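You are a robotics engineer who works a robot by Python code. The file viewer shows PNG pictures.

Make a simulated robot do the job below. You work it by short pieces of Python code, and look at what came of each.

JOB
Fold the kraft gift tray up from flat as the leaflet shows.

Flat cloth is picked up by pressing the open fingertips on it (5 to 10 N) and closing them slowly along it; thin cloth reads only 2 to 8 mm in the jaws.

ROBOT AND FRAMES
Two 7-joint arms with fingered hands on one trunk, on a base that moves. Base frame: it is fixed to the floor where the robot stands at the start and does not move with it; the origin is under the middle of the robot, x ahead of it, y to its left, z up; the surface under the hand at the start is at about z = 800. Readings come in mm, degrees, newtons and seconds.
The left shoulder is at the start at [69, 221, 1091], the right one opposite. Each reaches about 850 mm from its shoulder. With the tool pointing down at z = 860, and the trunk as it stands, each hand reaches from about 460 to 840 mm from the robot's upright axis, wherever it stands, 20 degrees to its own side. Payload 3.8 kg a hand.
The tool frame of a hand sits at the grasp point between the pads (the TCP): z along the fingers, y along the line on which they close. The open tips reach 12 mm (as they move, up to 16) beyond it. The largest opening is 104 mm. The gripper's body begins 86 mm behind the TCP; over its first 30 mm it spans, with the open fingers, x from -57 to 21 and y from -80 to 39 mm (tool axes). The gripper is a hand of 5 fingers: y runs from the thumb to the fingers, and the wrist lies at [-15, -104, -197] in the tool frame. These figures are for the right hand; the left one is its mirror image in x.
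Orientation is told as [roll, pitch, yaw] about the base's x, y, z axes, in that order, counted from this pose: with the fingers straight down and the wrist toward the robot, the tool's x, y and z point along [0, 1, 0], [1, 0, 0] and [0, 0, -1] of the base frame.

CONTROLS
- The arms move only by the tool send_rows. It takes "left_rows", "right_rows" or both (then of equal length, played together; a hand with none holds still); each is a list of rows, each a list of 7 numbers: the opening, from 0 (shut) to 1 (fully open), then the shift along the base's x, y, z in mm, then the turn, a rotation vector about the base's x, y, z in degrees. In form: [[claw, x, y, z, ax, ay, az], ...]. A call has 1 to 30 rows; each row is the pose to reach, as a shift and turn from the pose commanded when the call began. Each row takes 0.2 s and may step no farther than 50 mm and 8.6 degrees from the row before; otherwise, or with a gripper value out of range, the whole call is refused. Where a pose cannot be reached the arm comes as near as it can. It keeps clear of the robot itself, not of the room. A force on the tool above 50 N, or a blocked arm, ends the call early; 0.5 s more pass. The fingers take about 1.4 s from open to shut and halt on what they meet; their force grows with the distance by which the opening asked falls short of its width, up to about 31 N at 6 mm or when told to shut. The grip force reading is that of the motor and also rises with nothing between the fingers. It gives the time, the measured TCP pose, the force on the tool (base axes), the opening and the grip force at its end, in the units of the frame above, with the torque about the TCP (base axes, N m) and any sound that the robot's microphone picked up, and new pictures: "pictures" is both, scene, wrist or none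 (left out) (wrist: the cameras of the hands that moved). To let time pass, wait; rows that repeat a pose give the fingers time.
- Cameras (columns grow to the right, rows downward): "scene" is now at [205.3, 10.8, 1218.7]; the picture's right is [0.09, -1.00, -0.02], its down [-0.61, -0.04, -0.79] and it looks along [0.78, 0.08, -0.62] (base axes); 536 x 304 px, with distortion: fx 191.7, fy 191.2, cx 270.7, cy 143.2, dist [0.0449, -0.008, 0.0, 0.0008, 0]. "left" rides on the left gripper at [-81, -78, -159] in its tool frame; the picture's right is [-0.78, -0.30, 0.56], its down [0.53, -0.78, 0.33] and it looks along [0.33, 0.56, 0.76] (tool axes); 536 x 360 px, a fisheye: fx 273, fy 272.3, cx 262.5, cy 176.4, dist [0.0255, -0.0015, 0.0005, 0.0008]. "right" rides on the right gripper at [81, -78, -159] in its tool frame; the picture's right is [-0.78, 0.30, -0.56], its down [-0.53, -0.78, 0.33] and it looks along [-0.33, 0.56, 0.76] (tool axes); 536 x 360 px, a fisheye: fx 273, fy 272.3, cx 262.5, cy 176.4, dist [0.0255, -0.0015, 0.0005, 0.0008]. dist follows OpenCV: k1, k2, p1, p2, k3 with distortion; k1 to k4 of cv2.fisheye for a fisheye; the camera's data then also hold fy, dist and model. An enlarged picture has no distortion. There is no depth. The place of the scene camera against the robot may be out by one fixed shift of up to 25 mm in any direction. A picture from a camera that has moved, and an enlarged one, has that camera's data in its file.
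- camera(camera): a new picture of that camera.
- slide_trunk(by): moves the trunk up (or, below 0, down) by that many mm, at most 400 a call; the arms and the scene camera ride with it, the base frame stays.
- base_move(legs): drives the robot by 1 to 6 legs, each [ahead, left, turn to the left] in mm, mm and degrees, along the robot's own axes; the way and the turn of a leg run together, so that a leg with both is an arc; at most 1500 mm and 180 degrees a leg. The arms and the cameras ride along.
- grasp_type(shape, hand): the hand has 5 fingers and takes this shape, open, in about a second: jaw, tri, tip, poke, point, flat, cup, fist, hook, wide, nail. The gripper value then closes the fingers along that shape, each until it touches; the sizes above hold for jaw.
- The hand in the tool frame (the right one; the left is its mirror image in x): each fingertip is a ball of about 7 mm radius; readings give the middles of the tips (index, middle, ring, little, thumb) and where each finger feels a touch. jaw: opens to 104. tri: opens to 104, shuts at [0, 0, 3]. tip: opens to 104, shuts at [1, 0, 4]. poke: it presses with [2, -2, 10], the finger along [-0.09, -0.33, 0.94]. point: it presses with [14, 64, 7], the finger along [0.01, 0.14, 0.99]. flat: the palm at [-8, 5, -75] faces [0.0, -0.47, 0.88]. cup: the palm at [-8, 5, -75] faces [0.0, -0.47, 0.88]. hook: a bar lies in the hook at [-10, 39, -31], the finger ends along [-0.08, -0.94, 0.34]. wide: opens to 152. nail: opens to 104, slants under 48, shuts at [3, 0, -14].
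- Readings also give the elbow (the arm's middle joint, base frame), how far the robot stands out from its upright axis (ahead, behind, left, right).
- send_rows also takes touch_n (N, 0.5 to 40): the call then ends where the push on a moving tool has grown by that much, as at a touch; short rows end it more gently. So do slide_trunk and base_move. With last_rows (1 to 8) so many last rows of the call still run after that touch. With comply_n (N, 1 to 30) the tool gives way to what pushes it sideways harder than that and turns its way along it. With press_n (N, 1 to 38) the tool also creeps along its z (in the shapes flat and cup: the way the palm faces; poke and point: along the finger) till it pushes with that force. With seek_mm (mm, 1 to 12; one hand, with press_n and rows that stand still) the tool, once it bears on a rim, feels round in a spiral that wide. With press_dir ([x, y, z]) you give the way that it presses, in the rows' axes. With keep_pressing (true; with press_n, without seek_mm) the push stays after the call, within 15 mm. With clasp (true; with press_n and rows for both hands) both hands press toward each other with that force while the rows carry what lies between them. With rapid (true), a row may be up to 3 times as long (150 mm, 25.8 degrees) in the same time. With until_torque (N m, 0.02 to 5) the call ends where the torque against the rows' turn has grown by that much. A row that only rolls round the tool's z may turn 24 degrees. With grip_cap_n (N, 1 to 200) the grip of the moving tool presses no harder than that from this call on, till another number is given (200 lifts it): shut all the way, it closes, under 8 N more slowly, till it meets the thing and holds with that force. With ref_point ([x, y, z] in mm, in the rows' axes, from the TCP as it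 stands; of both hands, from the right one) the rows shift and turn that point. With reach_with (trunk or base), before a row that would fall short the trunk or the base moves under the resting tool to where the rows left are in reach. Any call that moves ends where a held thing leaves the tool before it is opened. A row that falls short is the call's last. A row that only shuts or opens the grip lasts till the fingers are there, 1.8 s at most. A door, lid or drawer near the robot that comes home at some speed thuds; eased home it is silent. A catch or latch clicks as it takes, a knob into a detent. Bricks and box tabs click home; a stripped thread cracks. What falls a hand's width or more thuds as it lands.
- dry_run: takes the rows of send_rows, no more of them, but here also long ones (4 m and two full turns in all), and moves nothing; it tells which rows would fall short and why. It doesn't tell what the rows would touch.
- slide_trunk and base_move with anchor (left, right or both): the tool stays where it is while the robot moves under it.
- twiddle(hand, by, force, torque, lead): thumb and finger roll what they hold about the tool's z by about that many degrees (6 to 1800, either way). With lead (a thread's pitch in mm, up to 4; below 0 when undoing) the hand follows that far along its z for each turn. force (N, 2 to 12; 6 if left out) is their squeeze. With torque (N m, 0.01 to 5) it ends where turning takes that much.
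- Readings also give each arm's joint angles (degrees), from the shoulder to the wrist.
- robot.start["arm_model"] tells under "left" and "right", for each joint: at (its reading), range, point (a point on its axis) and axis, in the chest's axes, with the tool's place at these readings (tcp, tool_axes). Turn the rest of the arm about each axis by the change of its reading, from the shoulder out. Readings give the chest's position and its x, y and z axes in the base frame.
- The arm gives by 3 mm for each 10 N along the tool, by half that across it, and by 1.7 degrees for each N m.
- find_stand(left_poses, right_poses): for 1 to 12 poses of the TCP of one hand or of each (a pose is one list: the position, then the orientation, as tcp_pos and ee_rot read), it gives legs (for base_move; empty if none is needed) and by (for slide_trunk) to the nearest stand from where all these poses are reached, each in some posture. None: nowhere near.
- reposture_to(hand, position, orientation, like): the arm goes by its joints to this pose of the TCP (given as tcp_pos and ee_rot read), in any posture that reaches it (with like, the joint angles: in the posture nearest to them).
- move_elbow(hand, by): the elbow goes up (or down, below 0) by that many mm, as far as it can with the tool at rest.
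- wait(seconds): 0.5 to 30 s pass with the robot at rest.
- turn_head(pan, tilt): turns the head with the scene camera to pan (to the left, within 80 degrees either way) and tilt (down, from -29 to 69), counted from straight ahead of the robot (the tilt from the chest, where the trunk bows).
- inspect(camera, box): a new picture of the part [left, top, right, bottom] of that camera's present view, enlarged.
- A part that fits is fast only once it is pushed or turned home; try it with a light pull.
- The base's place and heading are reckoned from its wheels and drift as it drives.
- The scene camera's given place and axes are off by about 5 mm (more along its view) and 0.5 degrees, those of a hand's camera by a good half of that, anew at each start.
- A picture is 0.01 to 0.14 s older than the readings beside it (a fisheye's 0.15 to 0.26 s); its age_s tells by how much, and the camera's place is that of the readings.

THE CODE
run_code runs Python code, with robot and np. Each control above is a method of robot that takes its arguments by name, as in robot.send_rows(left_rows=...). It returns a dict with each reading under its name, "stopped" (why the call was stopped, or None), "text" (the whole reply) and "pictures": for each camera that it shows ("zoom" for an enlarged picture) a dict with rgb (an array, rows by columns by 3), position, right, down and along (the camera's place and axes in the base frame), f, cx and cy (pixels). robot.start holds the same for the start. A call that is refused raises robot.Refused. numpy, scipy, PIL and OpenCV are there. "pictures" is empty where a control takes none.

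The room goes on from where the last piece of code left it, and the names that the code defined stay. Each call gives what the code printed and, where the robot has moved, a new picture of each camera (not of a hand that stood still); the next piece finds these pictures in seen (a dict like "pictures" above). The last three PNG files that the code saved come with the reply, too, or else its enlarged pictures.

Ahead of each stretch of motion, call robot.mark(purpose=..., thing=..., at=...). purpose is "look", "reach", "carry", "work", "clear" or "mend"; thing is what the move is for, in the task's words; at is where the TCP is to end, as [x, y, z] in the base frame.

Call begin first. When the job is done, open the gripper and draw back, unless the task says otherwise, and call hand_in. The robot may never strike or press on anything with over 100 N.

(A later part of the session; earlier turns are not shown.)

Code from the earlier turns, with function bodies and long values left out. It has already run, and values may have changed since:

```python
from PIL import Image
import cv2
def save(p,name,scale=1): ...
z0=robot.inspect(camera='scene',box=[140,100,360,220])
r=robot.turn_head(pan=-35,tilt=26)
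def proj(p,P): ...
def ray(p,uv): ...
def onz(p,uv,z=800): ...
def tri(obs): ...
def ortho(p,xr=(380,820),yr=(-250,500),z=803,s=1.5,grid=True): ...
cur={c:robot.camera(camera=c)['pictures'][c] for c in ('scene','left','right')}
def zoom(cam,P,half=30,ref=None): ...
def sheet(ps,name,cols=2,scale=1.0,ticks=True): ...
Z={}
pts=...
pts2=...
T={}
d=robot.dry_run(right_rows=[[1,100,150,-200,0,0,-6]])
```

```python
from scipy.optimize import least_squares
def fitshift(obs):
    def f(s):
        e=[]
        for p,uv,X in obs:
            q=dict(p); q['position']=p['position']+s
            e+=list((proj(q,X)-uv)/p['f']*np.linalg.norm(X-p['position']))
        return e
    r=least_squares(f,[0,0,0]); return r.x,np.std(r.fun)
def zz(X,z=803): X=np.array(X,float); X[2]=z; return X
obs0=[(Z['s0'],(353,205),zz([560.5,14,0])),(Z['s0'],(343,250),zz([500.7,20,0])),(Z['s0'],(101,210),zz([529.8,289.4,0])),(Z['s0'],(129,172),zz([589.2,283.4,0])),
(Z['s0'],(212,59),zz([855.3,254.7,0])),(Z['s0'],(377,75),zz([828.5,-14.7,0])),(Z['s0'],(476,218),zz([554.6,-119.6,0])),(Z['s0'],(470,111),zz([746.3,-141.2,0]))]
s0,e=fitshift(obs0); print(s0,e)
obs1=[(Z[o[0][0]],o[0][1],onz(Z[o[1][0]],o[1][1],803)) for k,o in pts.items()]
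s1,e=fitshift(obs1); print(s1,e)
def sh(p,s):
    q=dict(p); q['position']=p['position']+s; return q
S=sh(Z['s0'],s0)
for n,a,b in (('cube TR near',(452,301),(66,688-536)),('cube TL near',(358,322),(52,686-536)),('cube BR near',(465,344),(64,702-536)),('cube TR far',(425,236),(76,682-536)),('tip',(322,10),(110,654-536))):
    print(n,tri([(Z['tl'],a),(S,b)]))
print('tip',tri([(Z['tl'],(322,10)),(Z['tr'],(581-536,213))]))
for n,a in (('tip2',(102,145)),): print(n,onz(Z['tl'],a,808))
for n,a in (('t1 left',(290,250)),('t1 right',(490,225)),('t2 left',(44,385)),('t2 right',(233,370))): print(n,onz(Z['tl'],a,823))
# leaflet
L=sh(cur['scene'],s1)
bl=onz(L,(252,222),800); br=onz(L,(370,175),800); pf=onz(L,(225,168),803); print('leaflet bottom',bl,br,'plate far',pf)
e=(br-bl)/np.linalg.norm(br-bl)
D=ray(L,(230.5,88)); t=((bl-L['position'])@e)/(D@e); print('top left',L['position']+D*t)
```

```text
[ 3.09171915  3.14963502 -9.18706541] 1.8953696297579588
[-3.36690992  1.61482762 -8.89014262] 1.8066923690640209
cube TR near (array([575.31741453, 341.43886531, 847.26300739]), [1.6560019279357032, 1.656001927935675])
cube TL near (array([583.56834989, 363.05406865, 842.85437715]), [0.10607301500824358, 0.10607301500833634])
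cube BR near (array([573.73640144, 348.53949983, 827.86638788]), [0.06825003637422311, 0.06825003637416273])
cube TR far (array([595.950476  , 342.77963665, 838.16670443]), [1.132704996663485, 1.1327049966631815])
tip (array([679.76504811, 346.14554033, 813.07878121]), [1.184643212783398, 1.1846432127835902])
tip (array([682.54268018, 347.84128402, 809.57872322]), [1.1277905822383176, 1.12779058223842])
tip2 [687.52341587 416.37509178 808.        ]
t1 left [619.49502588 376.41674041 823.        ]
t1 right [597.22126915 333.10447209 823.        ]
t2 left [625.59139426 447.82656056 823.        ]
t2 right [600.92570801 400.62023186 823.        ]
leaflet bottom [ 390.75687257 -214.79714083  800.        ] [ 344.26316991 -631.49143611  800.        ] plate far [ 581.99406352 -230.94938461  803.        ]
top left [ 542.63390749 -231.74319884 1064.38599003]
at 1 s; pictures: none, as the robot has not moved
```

```python
from scipy.spatial.transform import Rotation as Rot, Slerp
from scipy.interpolate import PchipInterpolator
np.set_printoptions(suppress=True,precision=1,linewidth=160)
R0=np.array([[0,1,0],[1,0,0],[0,0,-1.]]).T
def E(r,p,y): return Rot.from_euler('xyz',[r,p,y],degrees=True)
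ST=dict(r)  # latest readings
def upd(res):
    for k,v in res.items():
        if k!='pictures': ST[k]=v
    for k,v in res.get('pictures',{}).items():
        if k in cur: cur[k]=v
    return res
CL={'left':1.0,'right':1.0}
def pose(h): return np.array(ST[h+'_tcp_pos'],float),E(*ST[h+'_ee_rot'])
def tips(h):
    p,R=pose(h); return p+(R.as_matrix()@R0@np.array(ST[h+'_fingertips']).T).T
def show(res=None,hands=('left','right')):
    if res is not None:
        print('stopped:',res['stopped'],'| t',res.get('time'))
        for l in res['text'].split('\n'):
            if not l.startswith(('left_','right_','time','trunk','robot x','stands','chest','head')) or 'touch' in l: print('  ',l)
    for h in hands:
        print(h,ST[h+'_tcp_pos'],ST[h+'_ee_rot'],'F',ST[h+'_force'],'T',ST[h+'_wrist_torque'],'w',ST[h+'_grip_width'],'gf',ST[h+'_finger_force'],'elb',ST[h+'_elbow'],'q',ST[h+'_joint angles'])
def sample(h,wps,n=None,step=40,ang=7.5,start=None,ease=True):
    # wps: (pos,Rot,claw); smooth path through them, rows relative to the present pose
    p0,Q0=start or pose(h)
    P=[p0]+[np.array(w[0],float) for w in wps]; Q=[Q0]+[w[1] for w in wps]; C=[CL[h]]+[w[2] for w in wps]
    d=[max(np.linalg.norm(P[i+1]-P[i])/step,np.degrees((Q[i+1]*Q[i].inv()).magnitude())/ang,abs(C[i+1]-C[i])/0.15,0.05) for i in range(len(wps))]
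    s=np.r_[0,np.cumsum(d)]
    V=np.array([np.r_[C[i],P[i]-p0,np.degrees((Q[i]*Q0.inv()).as_rotvec())] for i in range(len(P))])
    f=PchipInterpolator(s,V) 
    N=n or int(np.ceil(s[-1]))+(1 if ease else 0)
    while True:
        t=np.arange(1,N+1)/N
        if ease: t=0.7*t+0.3*(0.5-0.5*np.cos(np.pi*t))
        rows=f(t*s[-1]); rows[:,0]=np.clip(rows[:,0],0,1)
        A=np.vstack([np.zeros(7),rows]); rr=Rot.from_rotvec(A[:,4:],degrees=True)
        ok=np.linalg.norm(np.diff(A[:,1:4],axis=0),axis=1).max()<49.5 and np.degrees((rr[1:]*rr[:-1].inv()).magnitude()).max()<8.5
        if ok or n: break
        N+=1
    return rows.round(3).tolist()
def plan(left=None,right=None,**kw):
    W={h:w for h,w in (('left',left),('right',right)) if w}
    n=kw.pop('n',None) or max(len(sample(h,w,**kw)) for h,w in W.items())
    return {h+'_rows':sample(h,w,n=n,**kw) for h,w in W.items()}
def send(rows,**kw):
    res=upd(robot.send_rows(**rows,**kw))
    for k,v in rows.items(): CL[k[:-5]]=v[-1][0]
    show(res); return res
def dry(rows):
    d=robot.dry_run(**rows); print('rows',[len(v) for v in rows.values()],d['text']); return d
# box frame
BOX={'c':np.array([678.8,138.0]),'a':-5.9}
def B(u,v,z):
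    a=np.radians(BOX['a']); return np.array([BOX['c'][0]+u*np.cos(a)-v*np.sin(a),BOX['c'][1]+u*np.sin(a)+v*np.cos(a),z])
def toB(P):
    a=np.radians(BOX['a']); d=np.asarray(P,float)[...,:2]-BOX['c']
    return np.stack([d[...,0]*np.cos(a)+d[...,1]*np.sin(a),-d[...,0]*np.sin(a)+d[...,1]*np.cos(a),np.asarray(P,float)[...,2]],-1)
def BR(yaw=0,pitch=0,roll=0): return E(roll,pitch,BOX['a']+yaw)
for n,a in (('TR near',(452,301)),('TL near',(358,322))): print(n,onz(Z['tl'],a,845))
for n,a in (('TR far',(425,236)),('TL far',(343,265))): print(n,onz(Z['tl'],a,840))
rows=plan(left=[([585,353,900],E(0,0,-96),0.42)],right=[(B(-7,-85,850),BR(25),0.8)])
dry(rows)
dry(plan(left=[([585,353,836],E(0,0,-96),0.42)],right=[(B(-47,-173,810),BR(25),0.8)]))
```

```text
TR near [575.  342.8 845. ]
TL near [582.3 362.5 845. ]
TR far [593.8 342.9 840. ]
TL far [598.6 361.6 840. ]
rows [14, 14] every row is in reach
left fingertips at the last pose, as now bent (base frame): [[573.0, 295.0, 898.0], [590.0, 293.0, 897.0], [606.0, 290.0, 901.0], [622.0, 291.0, 920.0], [591.0, 411.0, 899.0]]
right fingertips at the last pose, as now bent (base frame): [[716.0, 78.0, 847.0], [722.0, 62.0, 846.0], [728.0, 46.0, 850.0], [731.0, 31.0, 869.0], [607.0, 34.0, 848.0]]
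rows [14, 14] every row is in reach
left fingertips at the last pose, as now bent (base frame): [[573.0, 295.0, 834.0], [590.0, 293.0, 833.0], [606.0, 290.0, 837.0], [622.0, 291.0, 856.0], [591.0, 411.0, 835.0]]
right fingertips at the last pose, as now bent (base frame): [[667.0, -6.0, 807.0], [673.0, -21.0, 806.0], [679.0, -37.0, 810.0], [682.0, -52.0, 829.0], [558.0, -50.0, 808.0]]
at 1 s; pictures: scene
```

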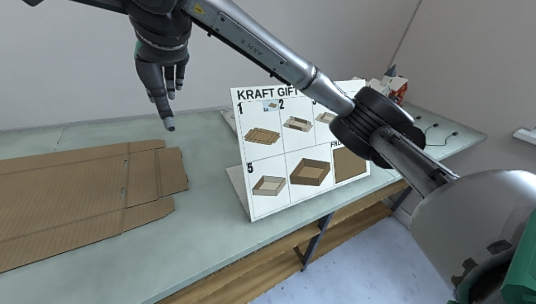

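```python
robot.mark(purpose='reach',thing='small tree lying on the flat tray (left hand); tray floor (right hand)',at=[585,353,895])
res=upd(robot.grasp_type(shape='tip',hand='left')); print(ST['left_fingertips'])
rows=plan(left=[([585,353,895],E(0,0,-96),0.42)],right=[(B(-7,-85,840),BR(25),0.8)])
send(rows); print(ST['left_fingertips'],ST['right_fingertips'])
```

```text
[[-0.5, 56.7, 2.2], [9.0, -2.7, -45.8], [25.0, -6.9, -51.6], [37.2, -9.0, -57.2], [0.1, -59.9, 2.6]]
stopped: None | t 5.8
   left joints allow a turn about the tool's z of: [20.0, -160.0]
   right joints allow a turn about the tool's z of: [60.0, -20.0]
left [584.3, 352.6, 895.2] [-0.2, 0.2, -96.1] F [1.0, -0.4, -0.3] T [-0.01, 0.02, -0.01] w 41.3 gf 0.0 elb [298.1, 391.8, 1012.3] q [77.1, 38.1, -27.7, 49.0, 82.0, -112.3, -90.1]
right [665.0, 52.8, 840.1] [0.1, -0.2, 19.1] F [-0.3, 0.5, 0.1] T [-0.03, 0.01, 0.0] w 82.7 gf 0.1 elb [352.5, -242.4, 1010.5] q [84.4, 9.4, -71.8, 66.6, -133.8, 65.9, -142.3]
[[-0.1, 29.3, 4.4], [9.6, -4.3, -47.3], [25.4, -7.3, -54.8], [35.6, -8.3, -61.5], [-0.4, -30.6, 3.3]] [[6.4, 48.2, 4.8], [-11.1, 49.2, 4.1], [-27.0, 49.5, 0.7], [-43.5, 50.1, -15.2], [0.9, -50.1, 4.1]]
at 6 s; pictures: scene, right, left
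```

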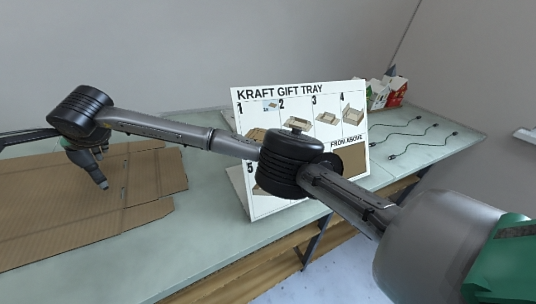

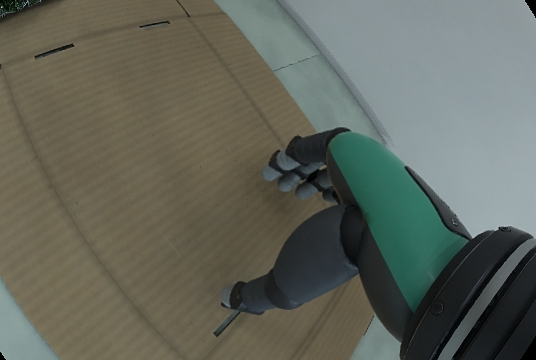

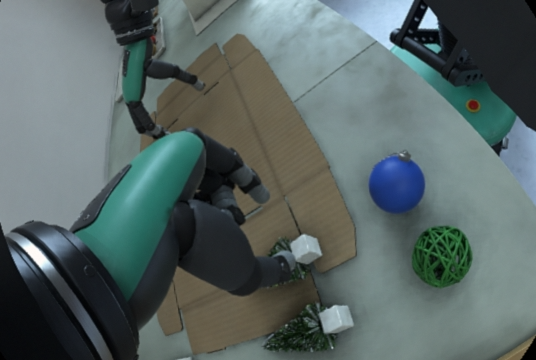

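```python
for k,v in seen.items(): cur[k]=v
z=robot.inspect(camera='scene',box=[305,92,375,132]); save(z['pictures']['zoom'],'z1.png',2)
Z['tl2']=zoom('left',[587,354,833],half=40); save(Z['tl2'],'z2.png',1.5)
print(proj(Z['tl2'],[[575,343,847],[582,362.5,843],[594,343,840],[584,354,833]])*1.5)
```

```text
[[369.3 249. ]
 [409.3 405.1]
 [287.8 334.8]
 [400.4 369.6]]
at 6 s; pictures: z1.png, z2.png
```

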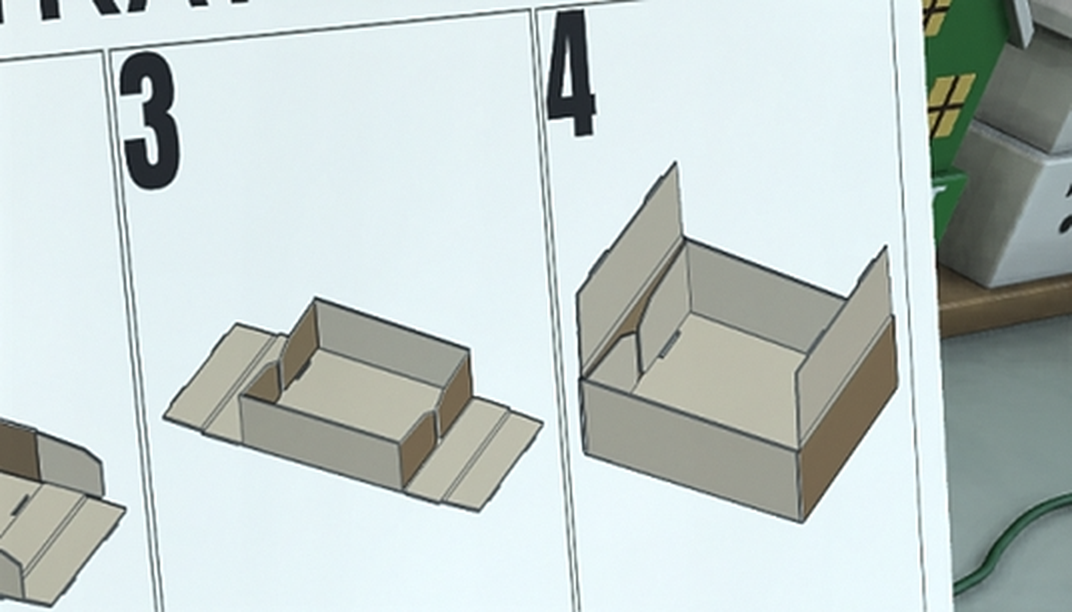

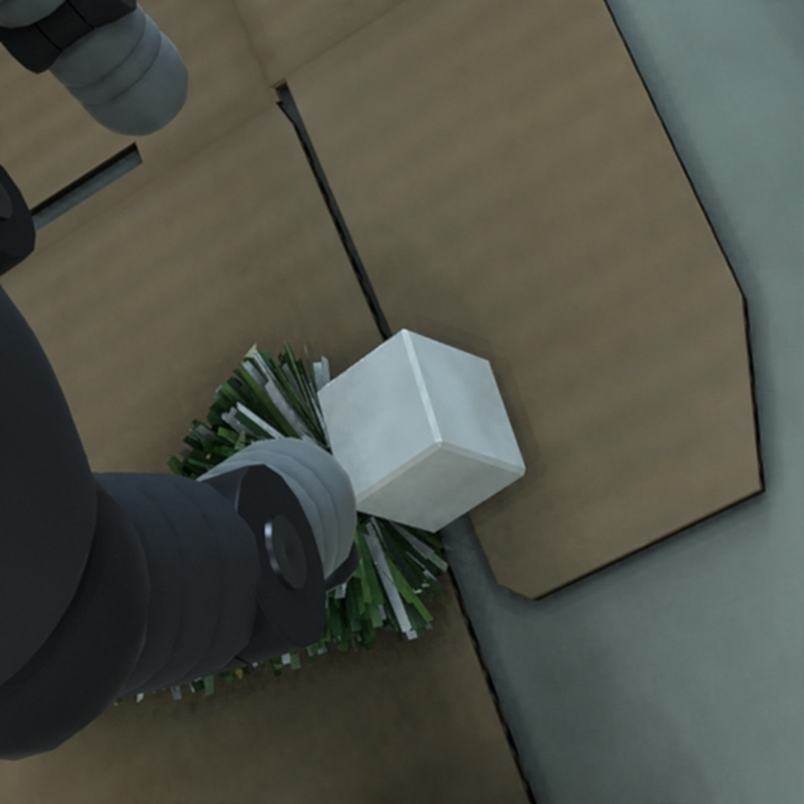

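```python
C={}
for n,a,b in (('TRn',(452,301),(405,329)),('TLn',(358,322),(441,442)),('BRn',(465,344),(489,361)),('BLn',(385,374),(525,470)),('TRf',(425,236),(318,396)),('TLf',(343,265),(357,510))):
    C[n],e=tri([(Z['tl'],a),(Z['tl2'],np.array(b)/1.5)]); print(n,C[n],e)
cc=(C['BRn']+C['TLf']+C['BLn']+C['TRf'])/4; print('centre',cc)
print('cut',tri([(Z['lB'],(248,353)),(Z['tl2'],np.array([284,81])/1.5)]),'ear',tri([(Z['lB'],(82,530)),(Z['tl2'],np.array([762,489])/1.5)]))
```

```text
TRn [583.  347.1 827.8] [0.8772540830637646, 0.8772540830637308]
TLn [585.1 365.6 835.7] [2.0855879339871666, 2.085587933987017]
BRn [579.3 352.4 813.2] [1.613875548460642, 1.6138755484606142]
BLn [581.1 370.1 818.2] [1.2467839667547584, 1.246783966754807]
TRf [601.1 346.5 825.1] [1.1187217172774944, 1.1187217172774564]
TLf [602.7 364.9 829.5] [1.852316627270003, 1.8523166272699496]
centre [591.1 358.5 821.5]
cut (array([589.7, 284. , 799. ]), [1.3871356582836396, 1.3871356582835683]) ear (array([558.3, 384.4, 798.5]), [1.466513124867946, 1.466513124867802])
at 6 s; pictures: none, as the robot has not moved
```

```python
robot.mark(purpose='reach',thing='small tree lying on the flat tray',at=[589,357.5,827])
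rows=plan(left=[([588,355,860],E(0,9,-96),0.40),([589,357.5,827],E(0,12,-96),0.38)],right=[(B(-7,-85,822),BR(25),0.8)],step=20)
dry(rows)
res=send(rows,pictures='wrist'); print(tips('left'))
Z['tl3']=zoom('left',[589,357,825],half=50); save(Z['tl3'],'z2.png',1.5)
```

```text
rows [5, 5] every row is in reach
left fingertips at the last pose, as now bent (base frame): [[587.0, 330.0, 818.0], [598.0, 351.0, 875.0], [614.0, 350.0, 883.0], [625.0, 349.0, 890.0], [593.0, 387.0, 831.0]]
right fingertips at the last pose, as now bent (base frame): [[705.0, 76.0, 818.0], [711.0, 60.0, 818.0], [717.0, 45.0, 822.0], [722.0, 30.0, 837.0], [613.0, 39.0, 819.0]]
stopped: None | t 7.3
   left joints allow a turn about the tool's z of: [40.0, -170.0]
   right joints allow a turn about the tool's z of: [60.0, -20.0]
left [588.2, 357.5, 827.4] [0.1, 11.7, -96.0] F [-0.8, -0.4, 0.0] T [0.06, -0.01, -0.01] w 39.0 gf 0.1 elb [288.2, 395.3, 992.2] q [71.2, 39.4, -34.3, 55.3, 76.1, -103.5, -90.3]
right [661.2, 54.6, 821.5] [-0.2, 0.1, 19.0] F [0.7, 0.0, -0.5] T [0.0, 0.03, 0.01] w 82.7 gf 0.0 elb [345.7, -240.6, 1004.0] q [83.0, 9.1, -73.0, 65.8, -134.7, 64.3, -141.8]
[[586.  333.  818.3]
 [597.1 351.2 874.6]
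 [613.  350.9 882.6]
 [623.  349.5 889.4]
 [591.4 385.4 829.1]]
at 7 s; pictures: scene, right, left, z2.png
```

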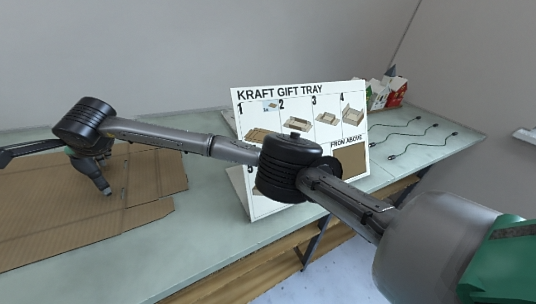

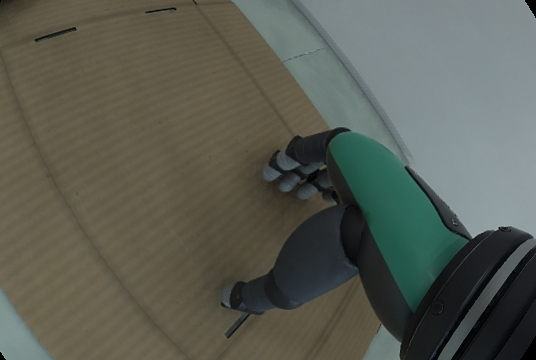

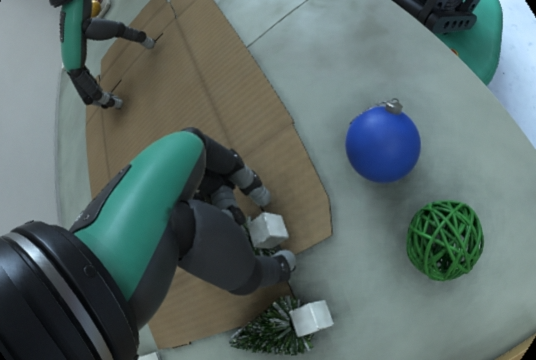

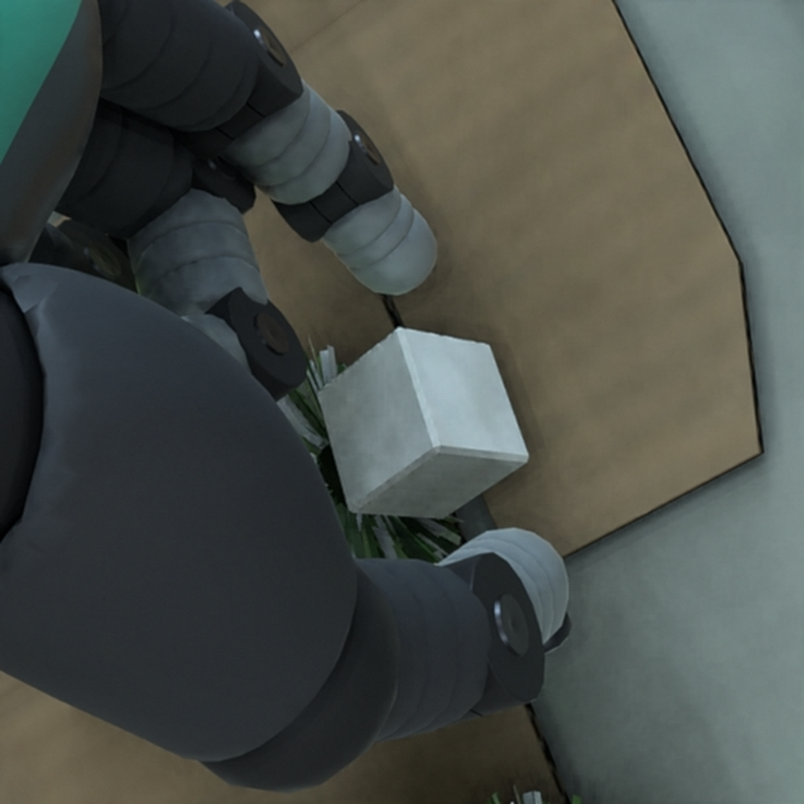

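```python
for k,v in seen.items(): cur[k]=v
for n,a,b,c in (('TRn',(452,301),(405,329),(399,327)),('TLn',(358,322),(441,442),(437,448)),('BRn',(465,344),(489,361),(489,345)),('BLn',(385,374),(525,470),(528,458)),('TRf',(425,236),(318,396),(318,394)),('TLf',(343,265),(357,510),(350,512))):
    C[n],e=tri([(Z['tl'],a),(Z['tl2'],np.array(b)/1.5),(Z['tl3'],np.array(c)/1.5)]); print(n,C[n],np.round(e,1), tri([(Z['tl2'],np.array(b)/1.5),(Z['tl3'],np.array(c)/1.5)])[0])
cc=(C['BRn']+C['TLf']+C['BLn']+C['TRf'])/4; print('centre',cc)
print(proj(Z['tl3'],tips('left')[[0,4]])*1.5)
```

```text
TRn [584.2 347.7 825.8] [0.9 1.8 1.7] [574.1 358.1 852.2]
TLn [585.9 366.5 833.6] [2.5 2.2 1.9] [576.1 373.7 855.8]
BRn [580.1 353.2 811.1] [1.9 2.  1.7] [570.1 363.  839.6]
BLn [581.9 371.  816.3] [1.5 1.8 1.7] [572.9 377.6 841.1]
TRf [602.1 347.2 823.2] [1.2 1.7 1.5] [592.8 354.8 842.4]
TLf [603.6 365.6 828.1] [1.8 2.2 1.4] [593.  372.1 848.9]
centre [592.  359.2 819.7]
[[364.2 244.7]
 [484.  586.7]]
at 7 s; pictures: none, as the robot has not moved
```

```python
robot.mark(purpose='reach',thing='small tree lying on the flat tray',at=[589,358,825])
res=send({'left_rows':[[0.28,1,1,-2,0,0,0],[0.0,1,1,-2,0,0,0],[0.0,1,1,-2,0,0,0]]},grip_cap_n=9)
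treepose=pose('left')
if 12<ST['left_grip_width']<26:
    robot.mark(purpose='carry',thing='small tree, lifted off the flat tray',at=(treepose[0]+[0,0,24]).tolist())
    res=send({'left_rows':[[0,0,0,6,0,0,0],[0,0,0,16,0,0,0],[0,0,0,24,0,0,0]]})
robot.mark(purpose='look',thing='flat tray',at=ST['left_tcp_pos'])
res=upd(robot.turn_head(pan=12,tilt=36))
z=zoom('scene',[620,370,830],half=30); save(z,'z1.png',1.5)
```

```text
stopped: None | t 9.6
   left_touch: [[-1.1, 6.8, 3.5], -, -, -, [-0.4, -11.9, 3.0]]
   left joints allow a turn about the tool's z of: [40.0, -260.0]
left [590.3, 357.7, 825.5] [0.0, 11.8, -95.9] F [0.5, -1.9, -2.3] T [-0.03, -0.02, 0.03] w 12.8 gf 9.5 elb [285.5, 393.3, 992.9] q [71.3, 39.1, -34.4, 54.5, 75.9, -103.3, -90.7]
right [661.6, 54.5, 821.0] [-0.2, 0.2, 19.0] F [-0.1, -0.3, -0.5] T [-0.01, 0.01, 0.02] w 82.7 gf 0.1 elb [348.5, -239.0, 1006.2] q [83.0, 9.1, -73.0, 65.8, -134.7, 64.3, -141.8]
stopped: stopped in row 3 (left hand): the held thing left the tool; the commanded pose is now the measured one | t 11.1
   left joints allow a turn about the tool's z of: [30.0, -170.0]
   stopped in row 3 (left hand): the held thing left the tool; the commanded pose is now the measured one
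left [591.7, 360.1, 850.9] [0.0, 11.8, -95.9] F [-0.2, -0.5, -0.5] T [-0.04, -0.02, -0.01] w 0.0 gf 0.0 elb [290.1, 392.2, 1005.0] q [74.1, 39.1, -34.1, 54.2, 75.9, -105.9, -89.9]
right [660.9, 54.8, 821.8] [-0.2, 0.1, 19.0] F [0.5, -1.1, 0.1] T [-0.03, -0.01, 0.01] w 82.7 gf 0.0 elb [350.2, -241.2, 1004.0] q [83.0, 9.1, -73.0, 65.9, -134.7, 64.4, -141.8]
at 14 s; pictures: scene, left, z1.png
```

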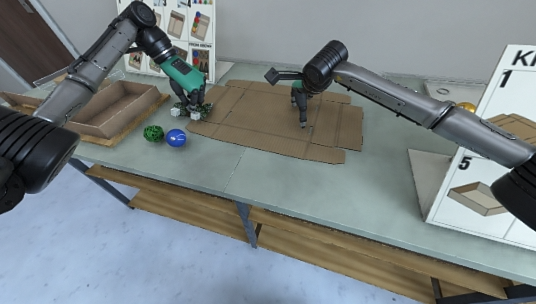

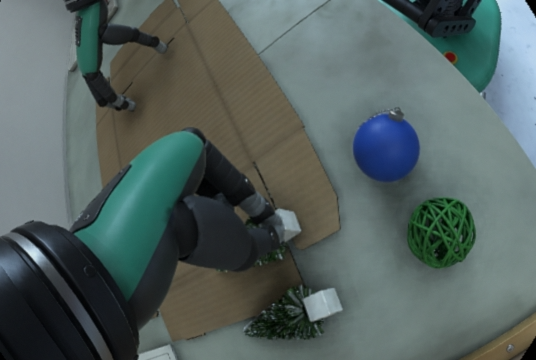

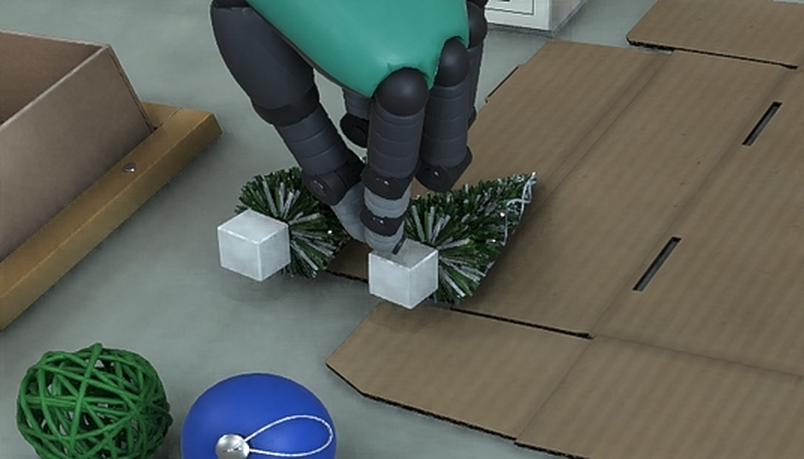

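```python
for k,v in seen.items(): cur[k]=v
print(res['text'][:200])
def overlay(p,Ps,scale=1.5,col=(255,0,0)):
    im=cv2.resize(np.ascontiguousarray(p['rgb']),None,fx=scale,fy=scale,interpolation=cv2.INTER_CUBIC)
    for P in Ps:
        u,v=(proj(p,P)+0.5)*scale-0.5; cv2.circle(im,(int(round(u)),int(round(v))),3,col,1)
    return im
Z['tl4']=zoom('left',[600,375,822],half=75)
Z['ts4']=zoom('scene',[610,375,822],half=25)
Image.fromarray(overlay(Z['tl4'],list(C.values())+[[682.5,347.8,809.6],[558.3,384.4,798.5]],2)).save('z1.png')
Image.fromarray(overlay(sh(Z['ts4'],s0),list(C.values())+[[682.5,347.8,809.6],[558.3,384.4,798.5]],2)).save('z2.png')
```

```text
time: 12.7
left_tcp_pos: [591.8, 360.2, 850.5]
left_ee_rot: [0.0, 11.8, -95.9]
left_force: [-0.4, 0.3, 0.4]
left_wrist_torque: [0.0, 0.03, -0.01]
left_grip_width: 0.0
left_finger_force: 9.2
left_shape
at 16 s; pictures: z1.png, z2.png
```

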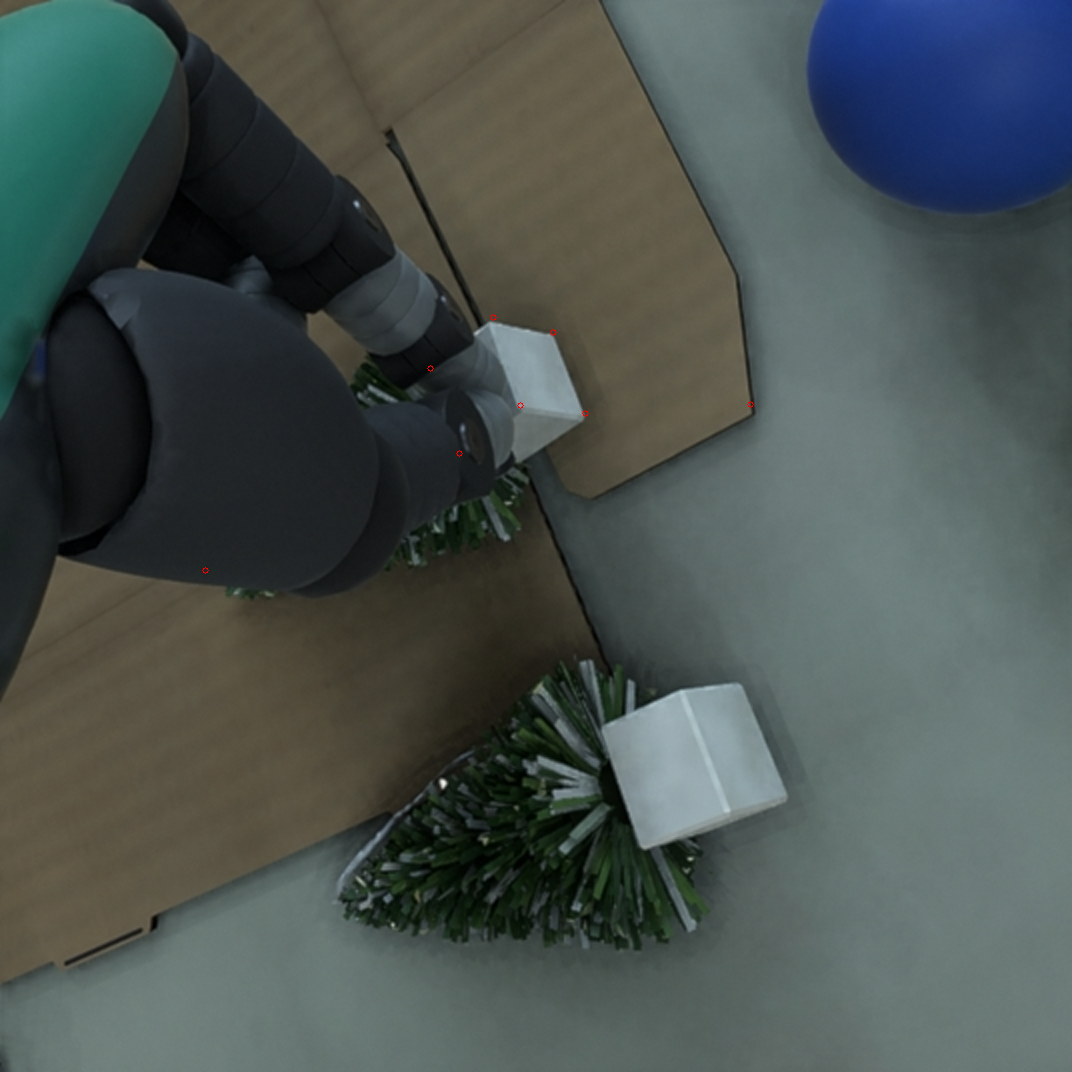

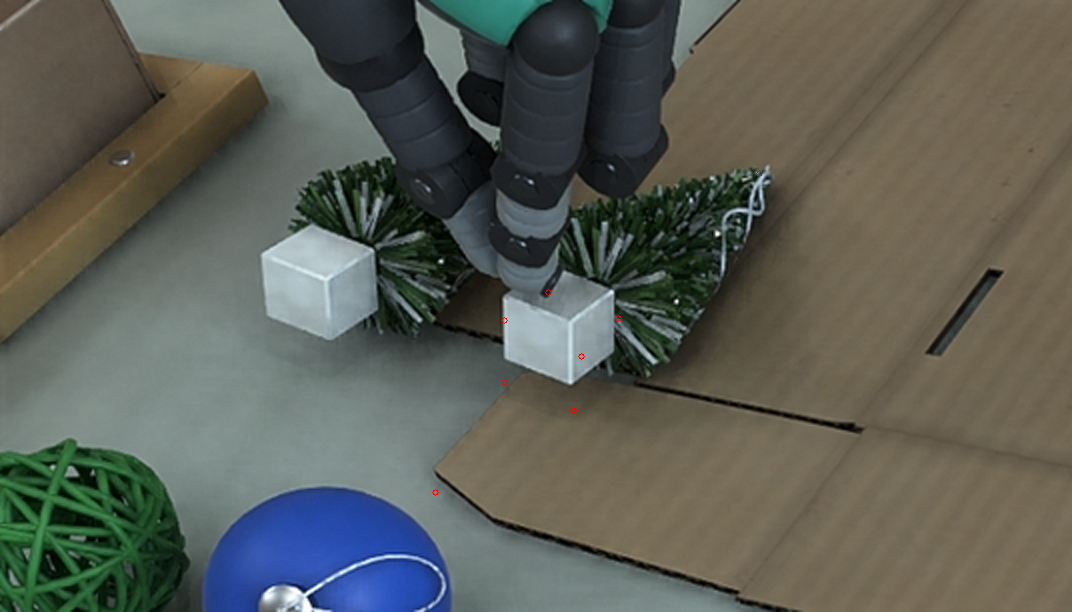

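```python
TS=sh(Z['ts4'],s0)
def t2(n,a,b,P=Z['tl4']):
    X,e=tri([(P,(np.array(a)+.5)/2-.5),(TS,(np.array(b)+.5)/2-.5)]); print(n,X,np.round(e,1)); return X
t2('ear',(753,413),(436,471)); t2('cut',(391,129),(863,429))
t2('t1 TRn',(490,322),(570,316)); t2('t1 BRn',(552,334),(571,384)); t2('t1 BLn',(584,416),(504,357))
t2('t2 TRn',(684,690),(328,279)); t2('t2 BRn',(740,684),(329,340)); t2('t2 BLn',(787,798),(264,314)); t2('t2 TLn',(728,815),(262,254)); t2('t2 TRf',(603,728),(374,248)); t2('t2 TLf',(645,849),(313,225))
print('before the pinch (tl3) with scene now')
for n,a,b in (('ear',(762,452),(436,471)),('TRn',(399,327),(570,316)),('BRn',(489,345),(571,384)),('BLn',(528,458),(504,357)),('TLn',(437,448),(503,295)),('TRf',(318,394),(613,289))):
    t2(n,np.array(a)/1.5*2,b,Z['tl3'])
```

```text
ear [559.9 385.4 802.3] [2.1 2.1]
cut [592.6 285.  800.1] [2.7 2.7]
t1 TRn [584.6 349.5 835. ] [2.8 2.8]
t1 BRn [580.8 353.6 816.7] [2.2 2.2]
t1 BLn [582.7 371.1 821.6] [2.2 2.2]
t2 TRn [589.  418.  835.3] [2.7 2.7]
t2 BRn [585.4 422.5 818.7] [2. 2.]
t2 BLn [587.1 439.6 823.9] [1.9 1.9]
t2 TLn [591.3 435.4 839.7] [2.3 2.3]
t2 TRf [606.7 416.8 831.4] [2.7 2.7]
t2 TLf [609.2 434.4 834.7] [2.9 2.9]
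before the pinch (tl3) with scene now
ear [559.9 386.2 801.6] [2.7 2.7]
TRn [584.8 350.2 834. ] [3.5 3.5]
BRn [581.2 354.5 815.5] [2.8 2.8]
BLn [583.1 372.  820.5] [2.8 2.8]
TLn [586.8 367.7 837.3] [3. 3.]
TRf [602.7 348.9 828.5] [3.1 3.1]
at 16 s; pictures: none, as the robot has not moved
```

```python
CL['left']=0.0
robot.mark(purpose='reach',thing='tray floor',at=B(-7,-85,813).tolist())
res=send({'right_rows':[[0.8,0,0,-5,0,0,0],[0.8,0,0,-9,0,0,0],[0.8,0,0,-13,0,0,0],[0.8,0,0,-16,0,0,0]]},touch_n=4)
print(tips('right'))
d=B(0,-20,0)-B(0,0,0)
robot.mark(purpose='carry',thing='flat tray, out from under the small tree',at=(pose('right')[0]+d).tolist())
res=send({'right_rows':[[0.8,*(d*t),0,0,0] for t in (0,0,0,0.15,0.4,0.7,1,1)]},press_n=12,pictures='both')
for k,v in seen.items(): pass
cur['left']=robot.camera(camera='left')['pictures']['left']
Z['ts5']=zoom('scene',[610,375,822],half=25); save(Z['ts5'],'z2.png',2)
```

```text
stopped: stopped in row 4 (right hand): the force on the tool changed by as much as was asked; the commanded pose now lies on the row's line, as far along as the tool got | t 18.1
   right_touch: [-, [-6.6, 50.2, 12.1], -, -, -]
   right joints allow a turn about the tool's z of: [60.0, -20.0]
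   stopped in row 4 (right hand): the force on the tool changed by as much as was asked; the commanded pose now lies on the row's line, as far along as the tool got
left [591.7, 360.0, 850.5] [0.0, 11.8, -95.9] F [0.4, 0.9, 0.2] T [0.01, 0.0, -0.02] w 0.0 gf 8.8 elb [290.1, 392.2, 1005.0] q [74.1, 39.1, -34.1, 54.2, 75.9, -105.9, -89.9]
right [661.7, 54.2, 815.1] [-0.4, 0.0, 19.0] F [0.7, -0.5, 1.6] T [0.01, -0.1, -0.04] w 82.7 gf 0.0 elb [346.1, -237.9, 1002.1] q [82.7, 9.1, -73.5, 65.6, -135.1, 63.5, -141.5]
[[705.2  75.9 810.3]
 [711.8  59.7 811.1]
 [717.3  44.8 814.6]
 [723.2  29.5 830.6]
 [614.3  38.1 811.9]]
stopped: None | t 20.6
   right_touch: [-, [-8.9, 50.0, 12.0], -, -, [3.1, -56.4, 9.6]]
   right joints allow a turn about the tool's z of: [70.0, -20.0]
left [589.7, 360.6, 852.1] [0.1, 11.6, -95.8] F [0.0, 0.5, -0.2] T [-0.05, 0.01, -0.01] w 0.0 gf 9.1 elb [290.1, 392.2, 1005.0] q [74.1, 39.1, -34.1, 54.2, 75.9, -105.9, -89.9]
right [659.5, 38.4, 813.6] [0.0, -0.8, 19.4] F [1.1, 4.4, 11.6] T [0.06, -0.15, 0.05] w 83.5 gf 0.0 elb [343.7, -259.4, 998.1] q [81.8, 12.7, -73.5, 69.3, -134.8, 62.7, -141.5]
at 23 s; pictures: scene, right, z2.png
```

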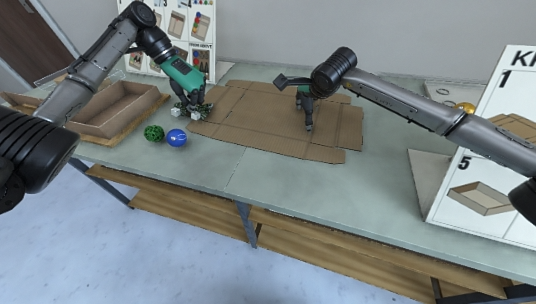

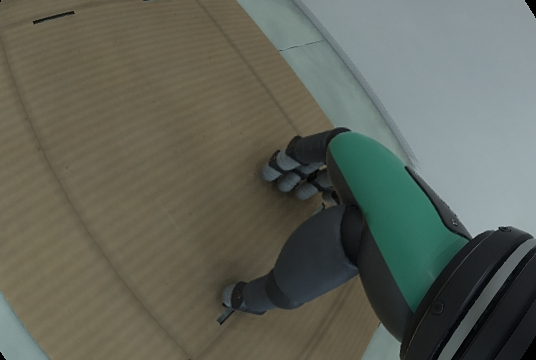

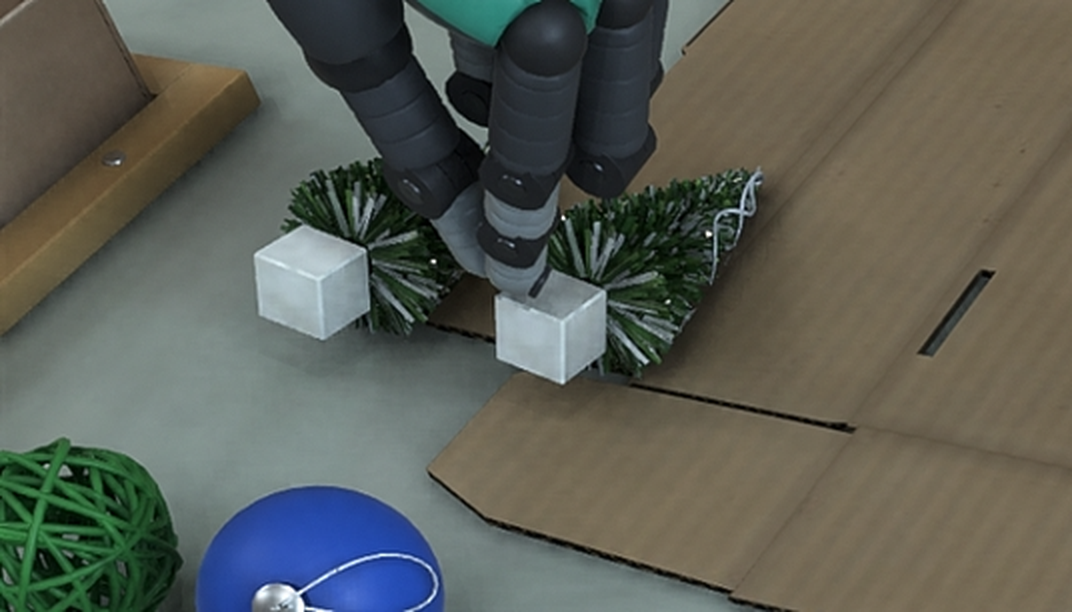

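```python
for k,v in seen.items(): cur[k]=v
print(res['text'])
cur['right']=robot.camera(camera='right')['pictures']['right']
T_=tips('right')
a=zoom('right',T_[4],half=30); b=zoom('right',T_[0],half=35); c=zoom('scene',T_[4],half=25); d_=zoom('left',(T_[0]+T_[4])/2,half=45)
sheet([a,b,c,d_],'s.png')
```

```text
time: 20.6
left_tcp_pos: [589.7, 360.6, 852.1]
left_ee_rot: [0.1, 11.6, -95.8]
left_force: [0.0, 0.5, -0.2]
left_wrist_torque: [-0.05, 0.01, -0.01]
left_grip_width: 0.0
left_finger_force: 9.1
left_shape: tip
left_fingertips: [[-2.1, 3.3, 3.4], [8.1, -1.9, -58.0], [26.7, -4.8, -65.1], [37.5, -6.7, -69.7], [0.9, -6.8, 3.0]]
left_joint angles: [74.1, 39.1, -34.1, 54.2, 75.9, -105.9, -89.9]
left_elbow: [290.1, 392.2, 1005.0]
right_tcp_pos: [659.5, 38.4, 813.6]
right_ee_rot: [0.0, -0.8, 19.4]
right_force: [1.1, 4.4, 11.6]
right_wrist_torque: [0.06, -0.15, 0.05]
right_grip_width: 83.5
right_finger_force: 0.0
right_shape: jaw
right_fingertips: [[6.4, 48.2, 4.8], [-11.1, 49.2, 4.1], [-27.0, 49.5, 0.7], [-43.5, 50.1, -15.2], [0.2, -50.1, 3.2]]
right_touch: [-, [-8.9, 50.0, 12.0], -, -, [3.1, -56.4, 9.6]]
right_joint angles: [81.8, 12.7, -73.5, 69.3, -134.8, 62.7, -141.5]
right_elbow: [343.7, -259.4, 998.1]
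right joints allow a turn about the tool's z of: [70.0, -20.0]
trunk travel left (down, up): [-175.0, 281.0]
robot x, y, heading: [-1.1, 1.6, 0.2]
stands out: [735.0, 316.0, 473.0, 333.0]
chest position: [28.9, 1.1, 1099.3]
chest axes: [[0.9789, -0.0001, -0.2045], [0.0, 1.0, -0.0006], [0.2045, 0.0006, 0.9789]]
head pan, tilt: [11.9, 36.0]
s.png tile 536 536
at 27 s; pictures: s.png
```

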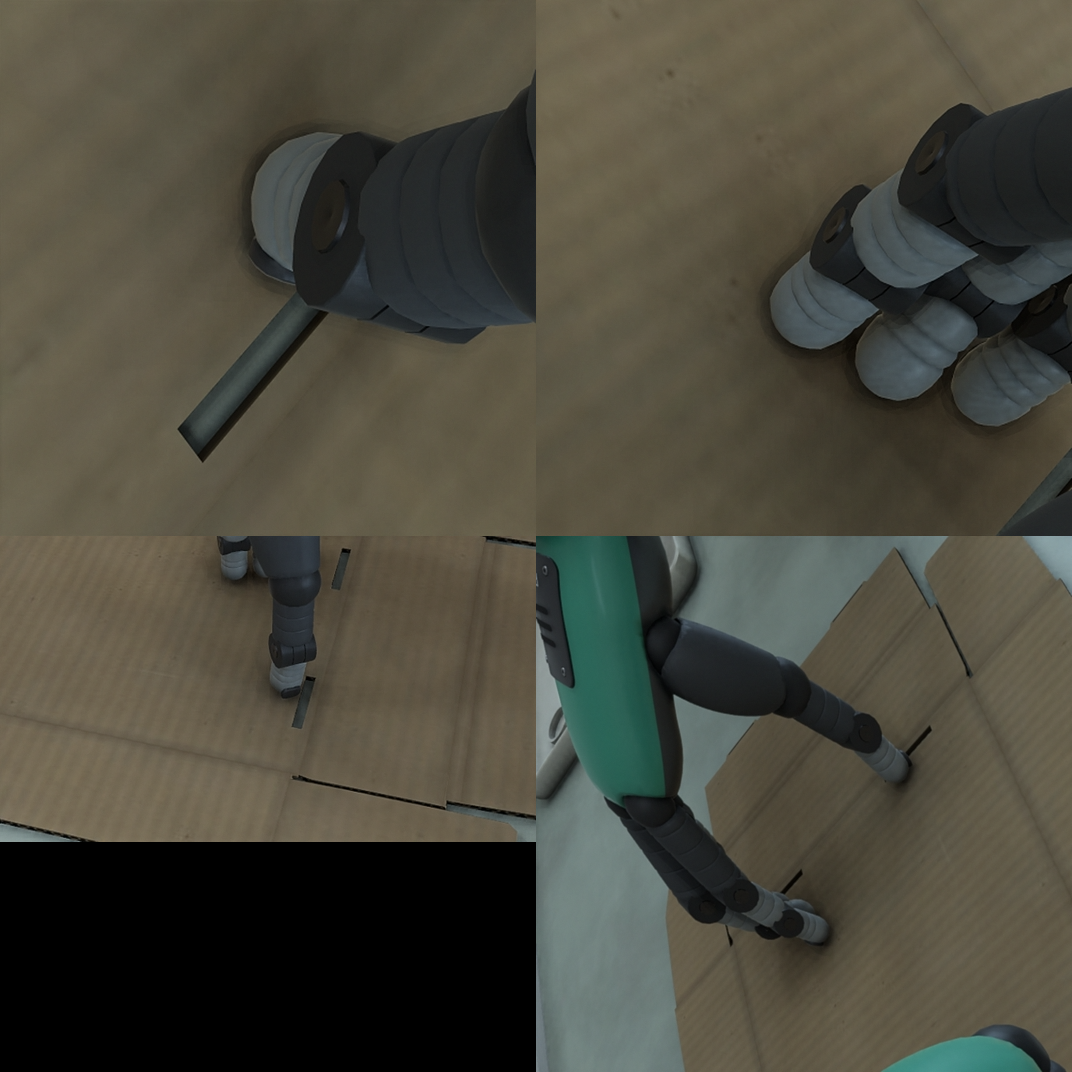

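```python
def tcp_for(point,R,tool):  # TCP position that puts a tool-frame point at 'point'
    return np.asarray(point,float)-R.as_matrix()@R0@np.asarray(tool,float)
Rf=BR(25,8)
tgt=tcp_for(B(0,-30,850),Rf,[-10,106,-19]); print(tgt)
robot.mark(purpose='mend',thing='tray floor (new hold with the finger pads)',at=tgt.tolist())
p,_=pose('right')
rows=plan(right=[(p+[-8,-2,18],BR(25,1),0.82),(tgt,Rf,1.0)],step=30); dry(rows)
send(rows)
res=upd(robot.grasp_type(shape='flat',hand='right')); CL['right']=1.0; show(res,['right']); print(ST['right_fingertips']); print(toB(tips('right')))
```

```text
[570.8  82.4 845.9]
rows [5] every row is in reach
right fingertips at the last pose, as now bent (base frame): [[613.0, 98.0, 827.0], [616.0, 82.0, 829.0], [626.0, 68.0, 831.0], [633.0, 54.0, 846.0], [530.0, 65.0, 841.0]]
stopped: None | t 29.3
   right joints allow a turn about the tool's z of: [80.0, -30.0]
left [591.7, 360.3, 850.7] [0.1, 11.7, -96.0] F [0.0, 0.3, 0.3] T [-0.01, 0.01, 0.02] w 0.0 gf 9.1 elb [290.1, 392.2, 1005.0] q [74.1, 39.1, -34.1, 54.3, 75.9, -106.0, -89.8]
right [569.2, 77.2, 837.7] [-0.4, 9.0, 18.7] F [-0.3, -0.6, -0.2] T [-0.02, 0.0, 0.0] w 99.8 gf 0.0 elb [351.2, -247.6, 1012.2] q [84.4, 10.5, -74.8, 81.0, -130.1, 79.8, -131.8]
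stopped: None | t 30.5
right [569.5, 78.3, 838.3] [-0.3, 9.0, 18.7] F [0.4, 0.2, 0.0] T [-0.01, -0.02, -0.01] w 95.7 gf 0.1 elb [349.4, -247.7, 1009.7] q [84.3, 10.6, -74.8, 81.0, -130.0, 79.8, -131.9]
[[10.7, 91.8, -20.1], [-11.1, 102.8, -15.6], [-32.1, 95.6, -20.8], [-52.9, 73.0, -32.8], [48.0, 53.1, -46.3]]
[[-21.8 -21.7 843.7]
 [ -3.5 -37.4 837.7]
 [ -0.4 -59.  844.1]
 [-10.4 -86.4 859.5]
 [-68.4  -1.9 875.5]]
at 31 s; pictures: scene, right
```

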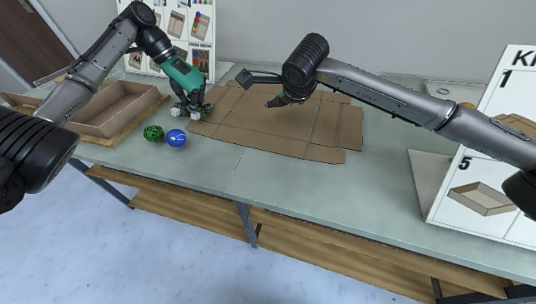

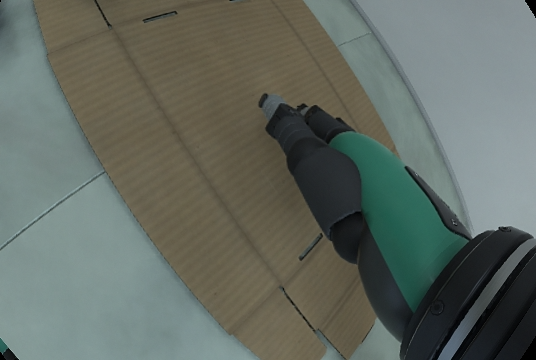

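```python
robot.mark(purpose='reach',thing='tray floor',at=(pose('right')[0]+[0,0,-28]).tolist())
send({'right_rows':[[1,0,0,-10,0,0,0],[1,0,0,-21,0,0,0],[1,0,0,-27,0,0,0]]})
d=B(0,-25,0)-B(0,0,0)
robot.mark(purpose='carry',thing='flat tray, out from under the small tree',at=(pose('right')[0]+d).tolist())
res=send({'right_rows':[[1,*(d*t),0,0,0] for t in (0,0,0,0,0.15,0.4,0.7,1,1)]},press_n=12,press_dir=[0,0,-1],pictures='both')
print(ST['right_fingertips'],toB(tips('right')))
cur['left']=robot.camera(camera='left')['pictures']['left']
Z['ts6']=zoom('scene',[610,375,822],half=25); save(Z['ts6'],'z2.png',2)
```

```text
stopped: None | t 33.0
   right joints allow a turn about the tool's z of: [80.0, -30.0]
left [591.6, 360.3, 850.5] [0.1, 11.7, -96.0] F [0.3, 0.1, 0.5] T [0.01, 0.02, -0.02] w 0.0 gf 8.7 elb [290.1, 392.2, 1005.0] q [74.1, 39.1, -34.1, 54.3, 75.9, -105.9, -89.8]
right [568.2, 77.1, 811.6] [-0.3, 9.1, 18.8] F [0.4, -0.4, 0.3] T [0.0, 0.0, 0.01] w 95.7 gf 0.0 elb [345.3, -245.6, 997.0] q [81.5, 10.6, -75.3, 80.2, -132.4, 77.7, -132.1]
stopped: None | t 35.6
   right_touch: [-, [-8.7, 111.5, -20.1], [-32.3, 99.4, -18.1], -, -]
   right joints allow a turn about the tool's z of: [90.0, -30.0]
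left [588.9, 359.8, 850.6] [0.1, 11.9, -95.8] F [-0.1, 0.1, 0.3] T [-0.02, -0.01, -0.03] w 0.0 gf 9.3 elb [290.1, 392.2, 1005.0] q [74.1, 39.1, -34.1, 54.2, 75.9, -105.9, -89.9]
right [568.0, 56.8, 795.9] [-0.4, 6.8, 19.5] F [-1.3, 3.6, 9.3] T [0.24, -1.0, 0.43] w 95.7 gf 0.0 elb [339.3, -271.0, 988.2] q [79.6, 15.7, -76.5, 85.1, -134.3, 74.3, -131.7]
[[11.5, 95.7, -25.9], [-8.8, 110.2, -24.5], [-32.8, 97.7, -24.2], [-53.8, 72.8, -32.7], [39.6, 56.9, -47.1]] [[ -18.3  -39.5  810.2]
 [   3.3  -51.8  807.2]
 [   2.4  -78.8  808.6]
 [ -10.1 -107.9  820.1]
 [ -62.9  -29.5  835.7]]
at 38 s; pictures: scene, right, z2.png
```

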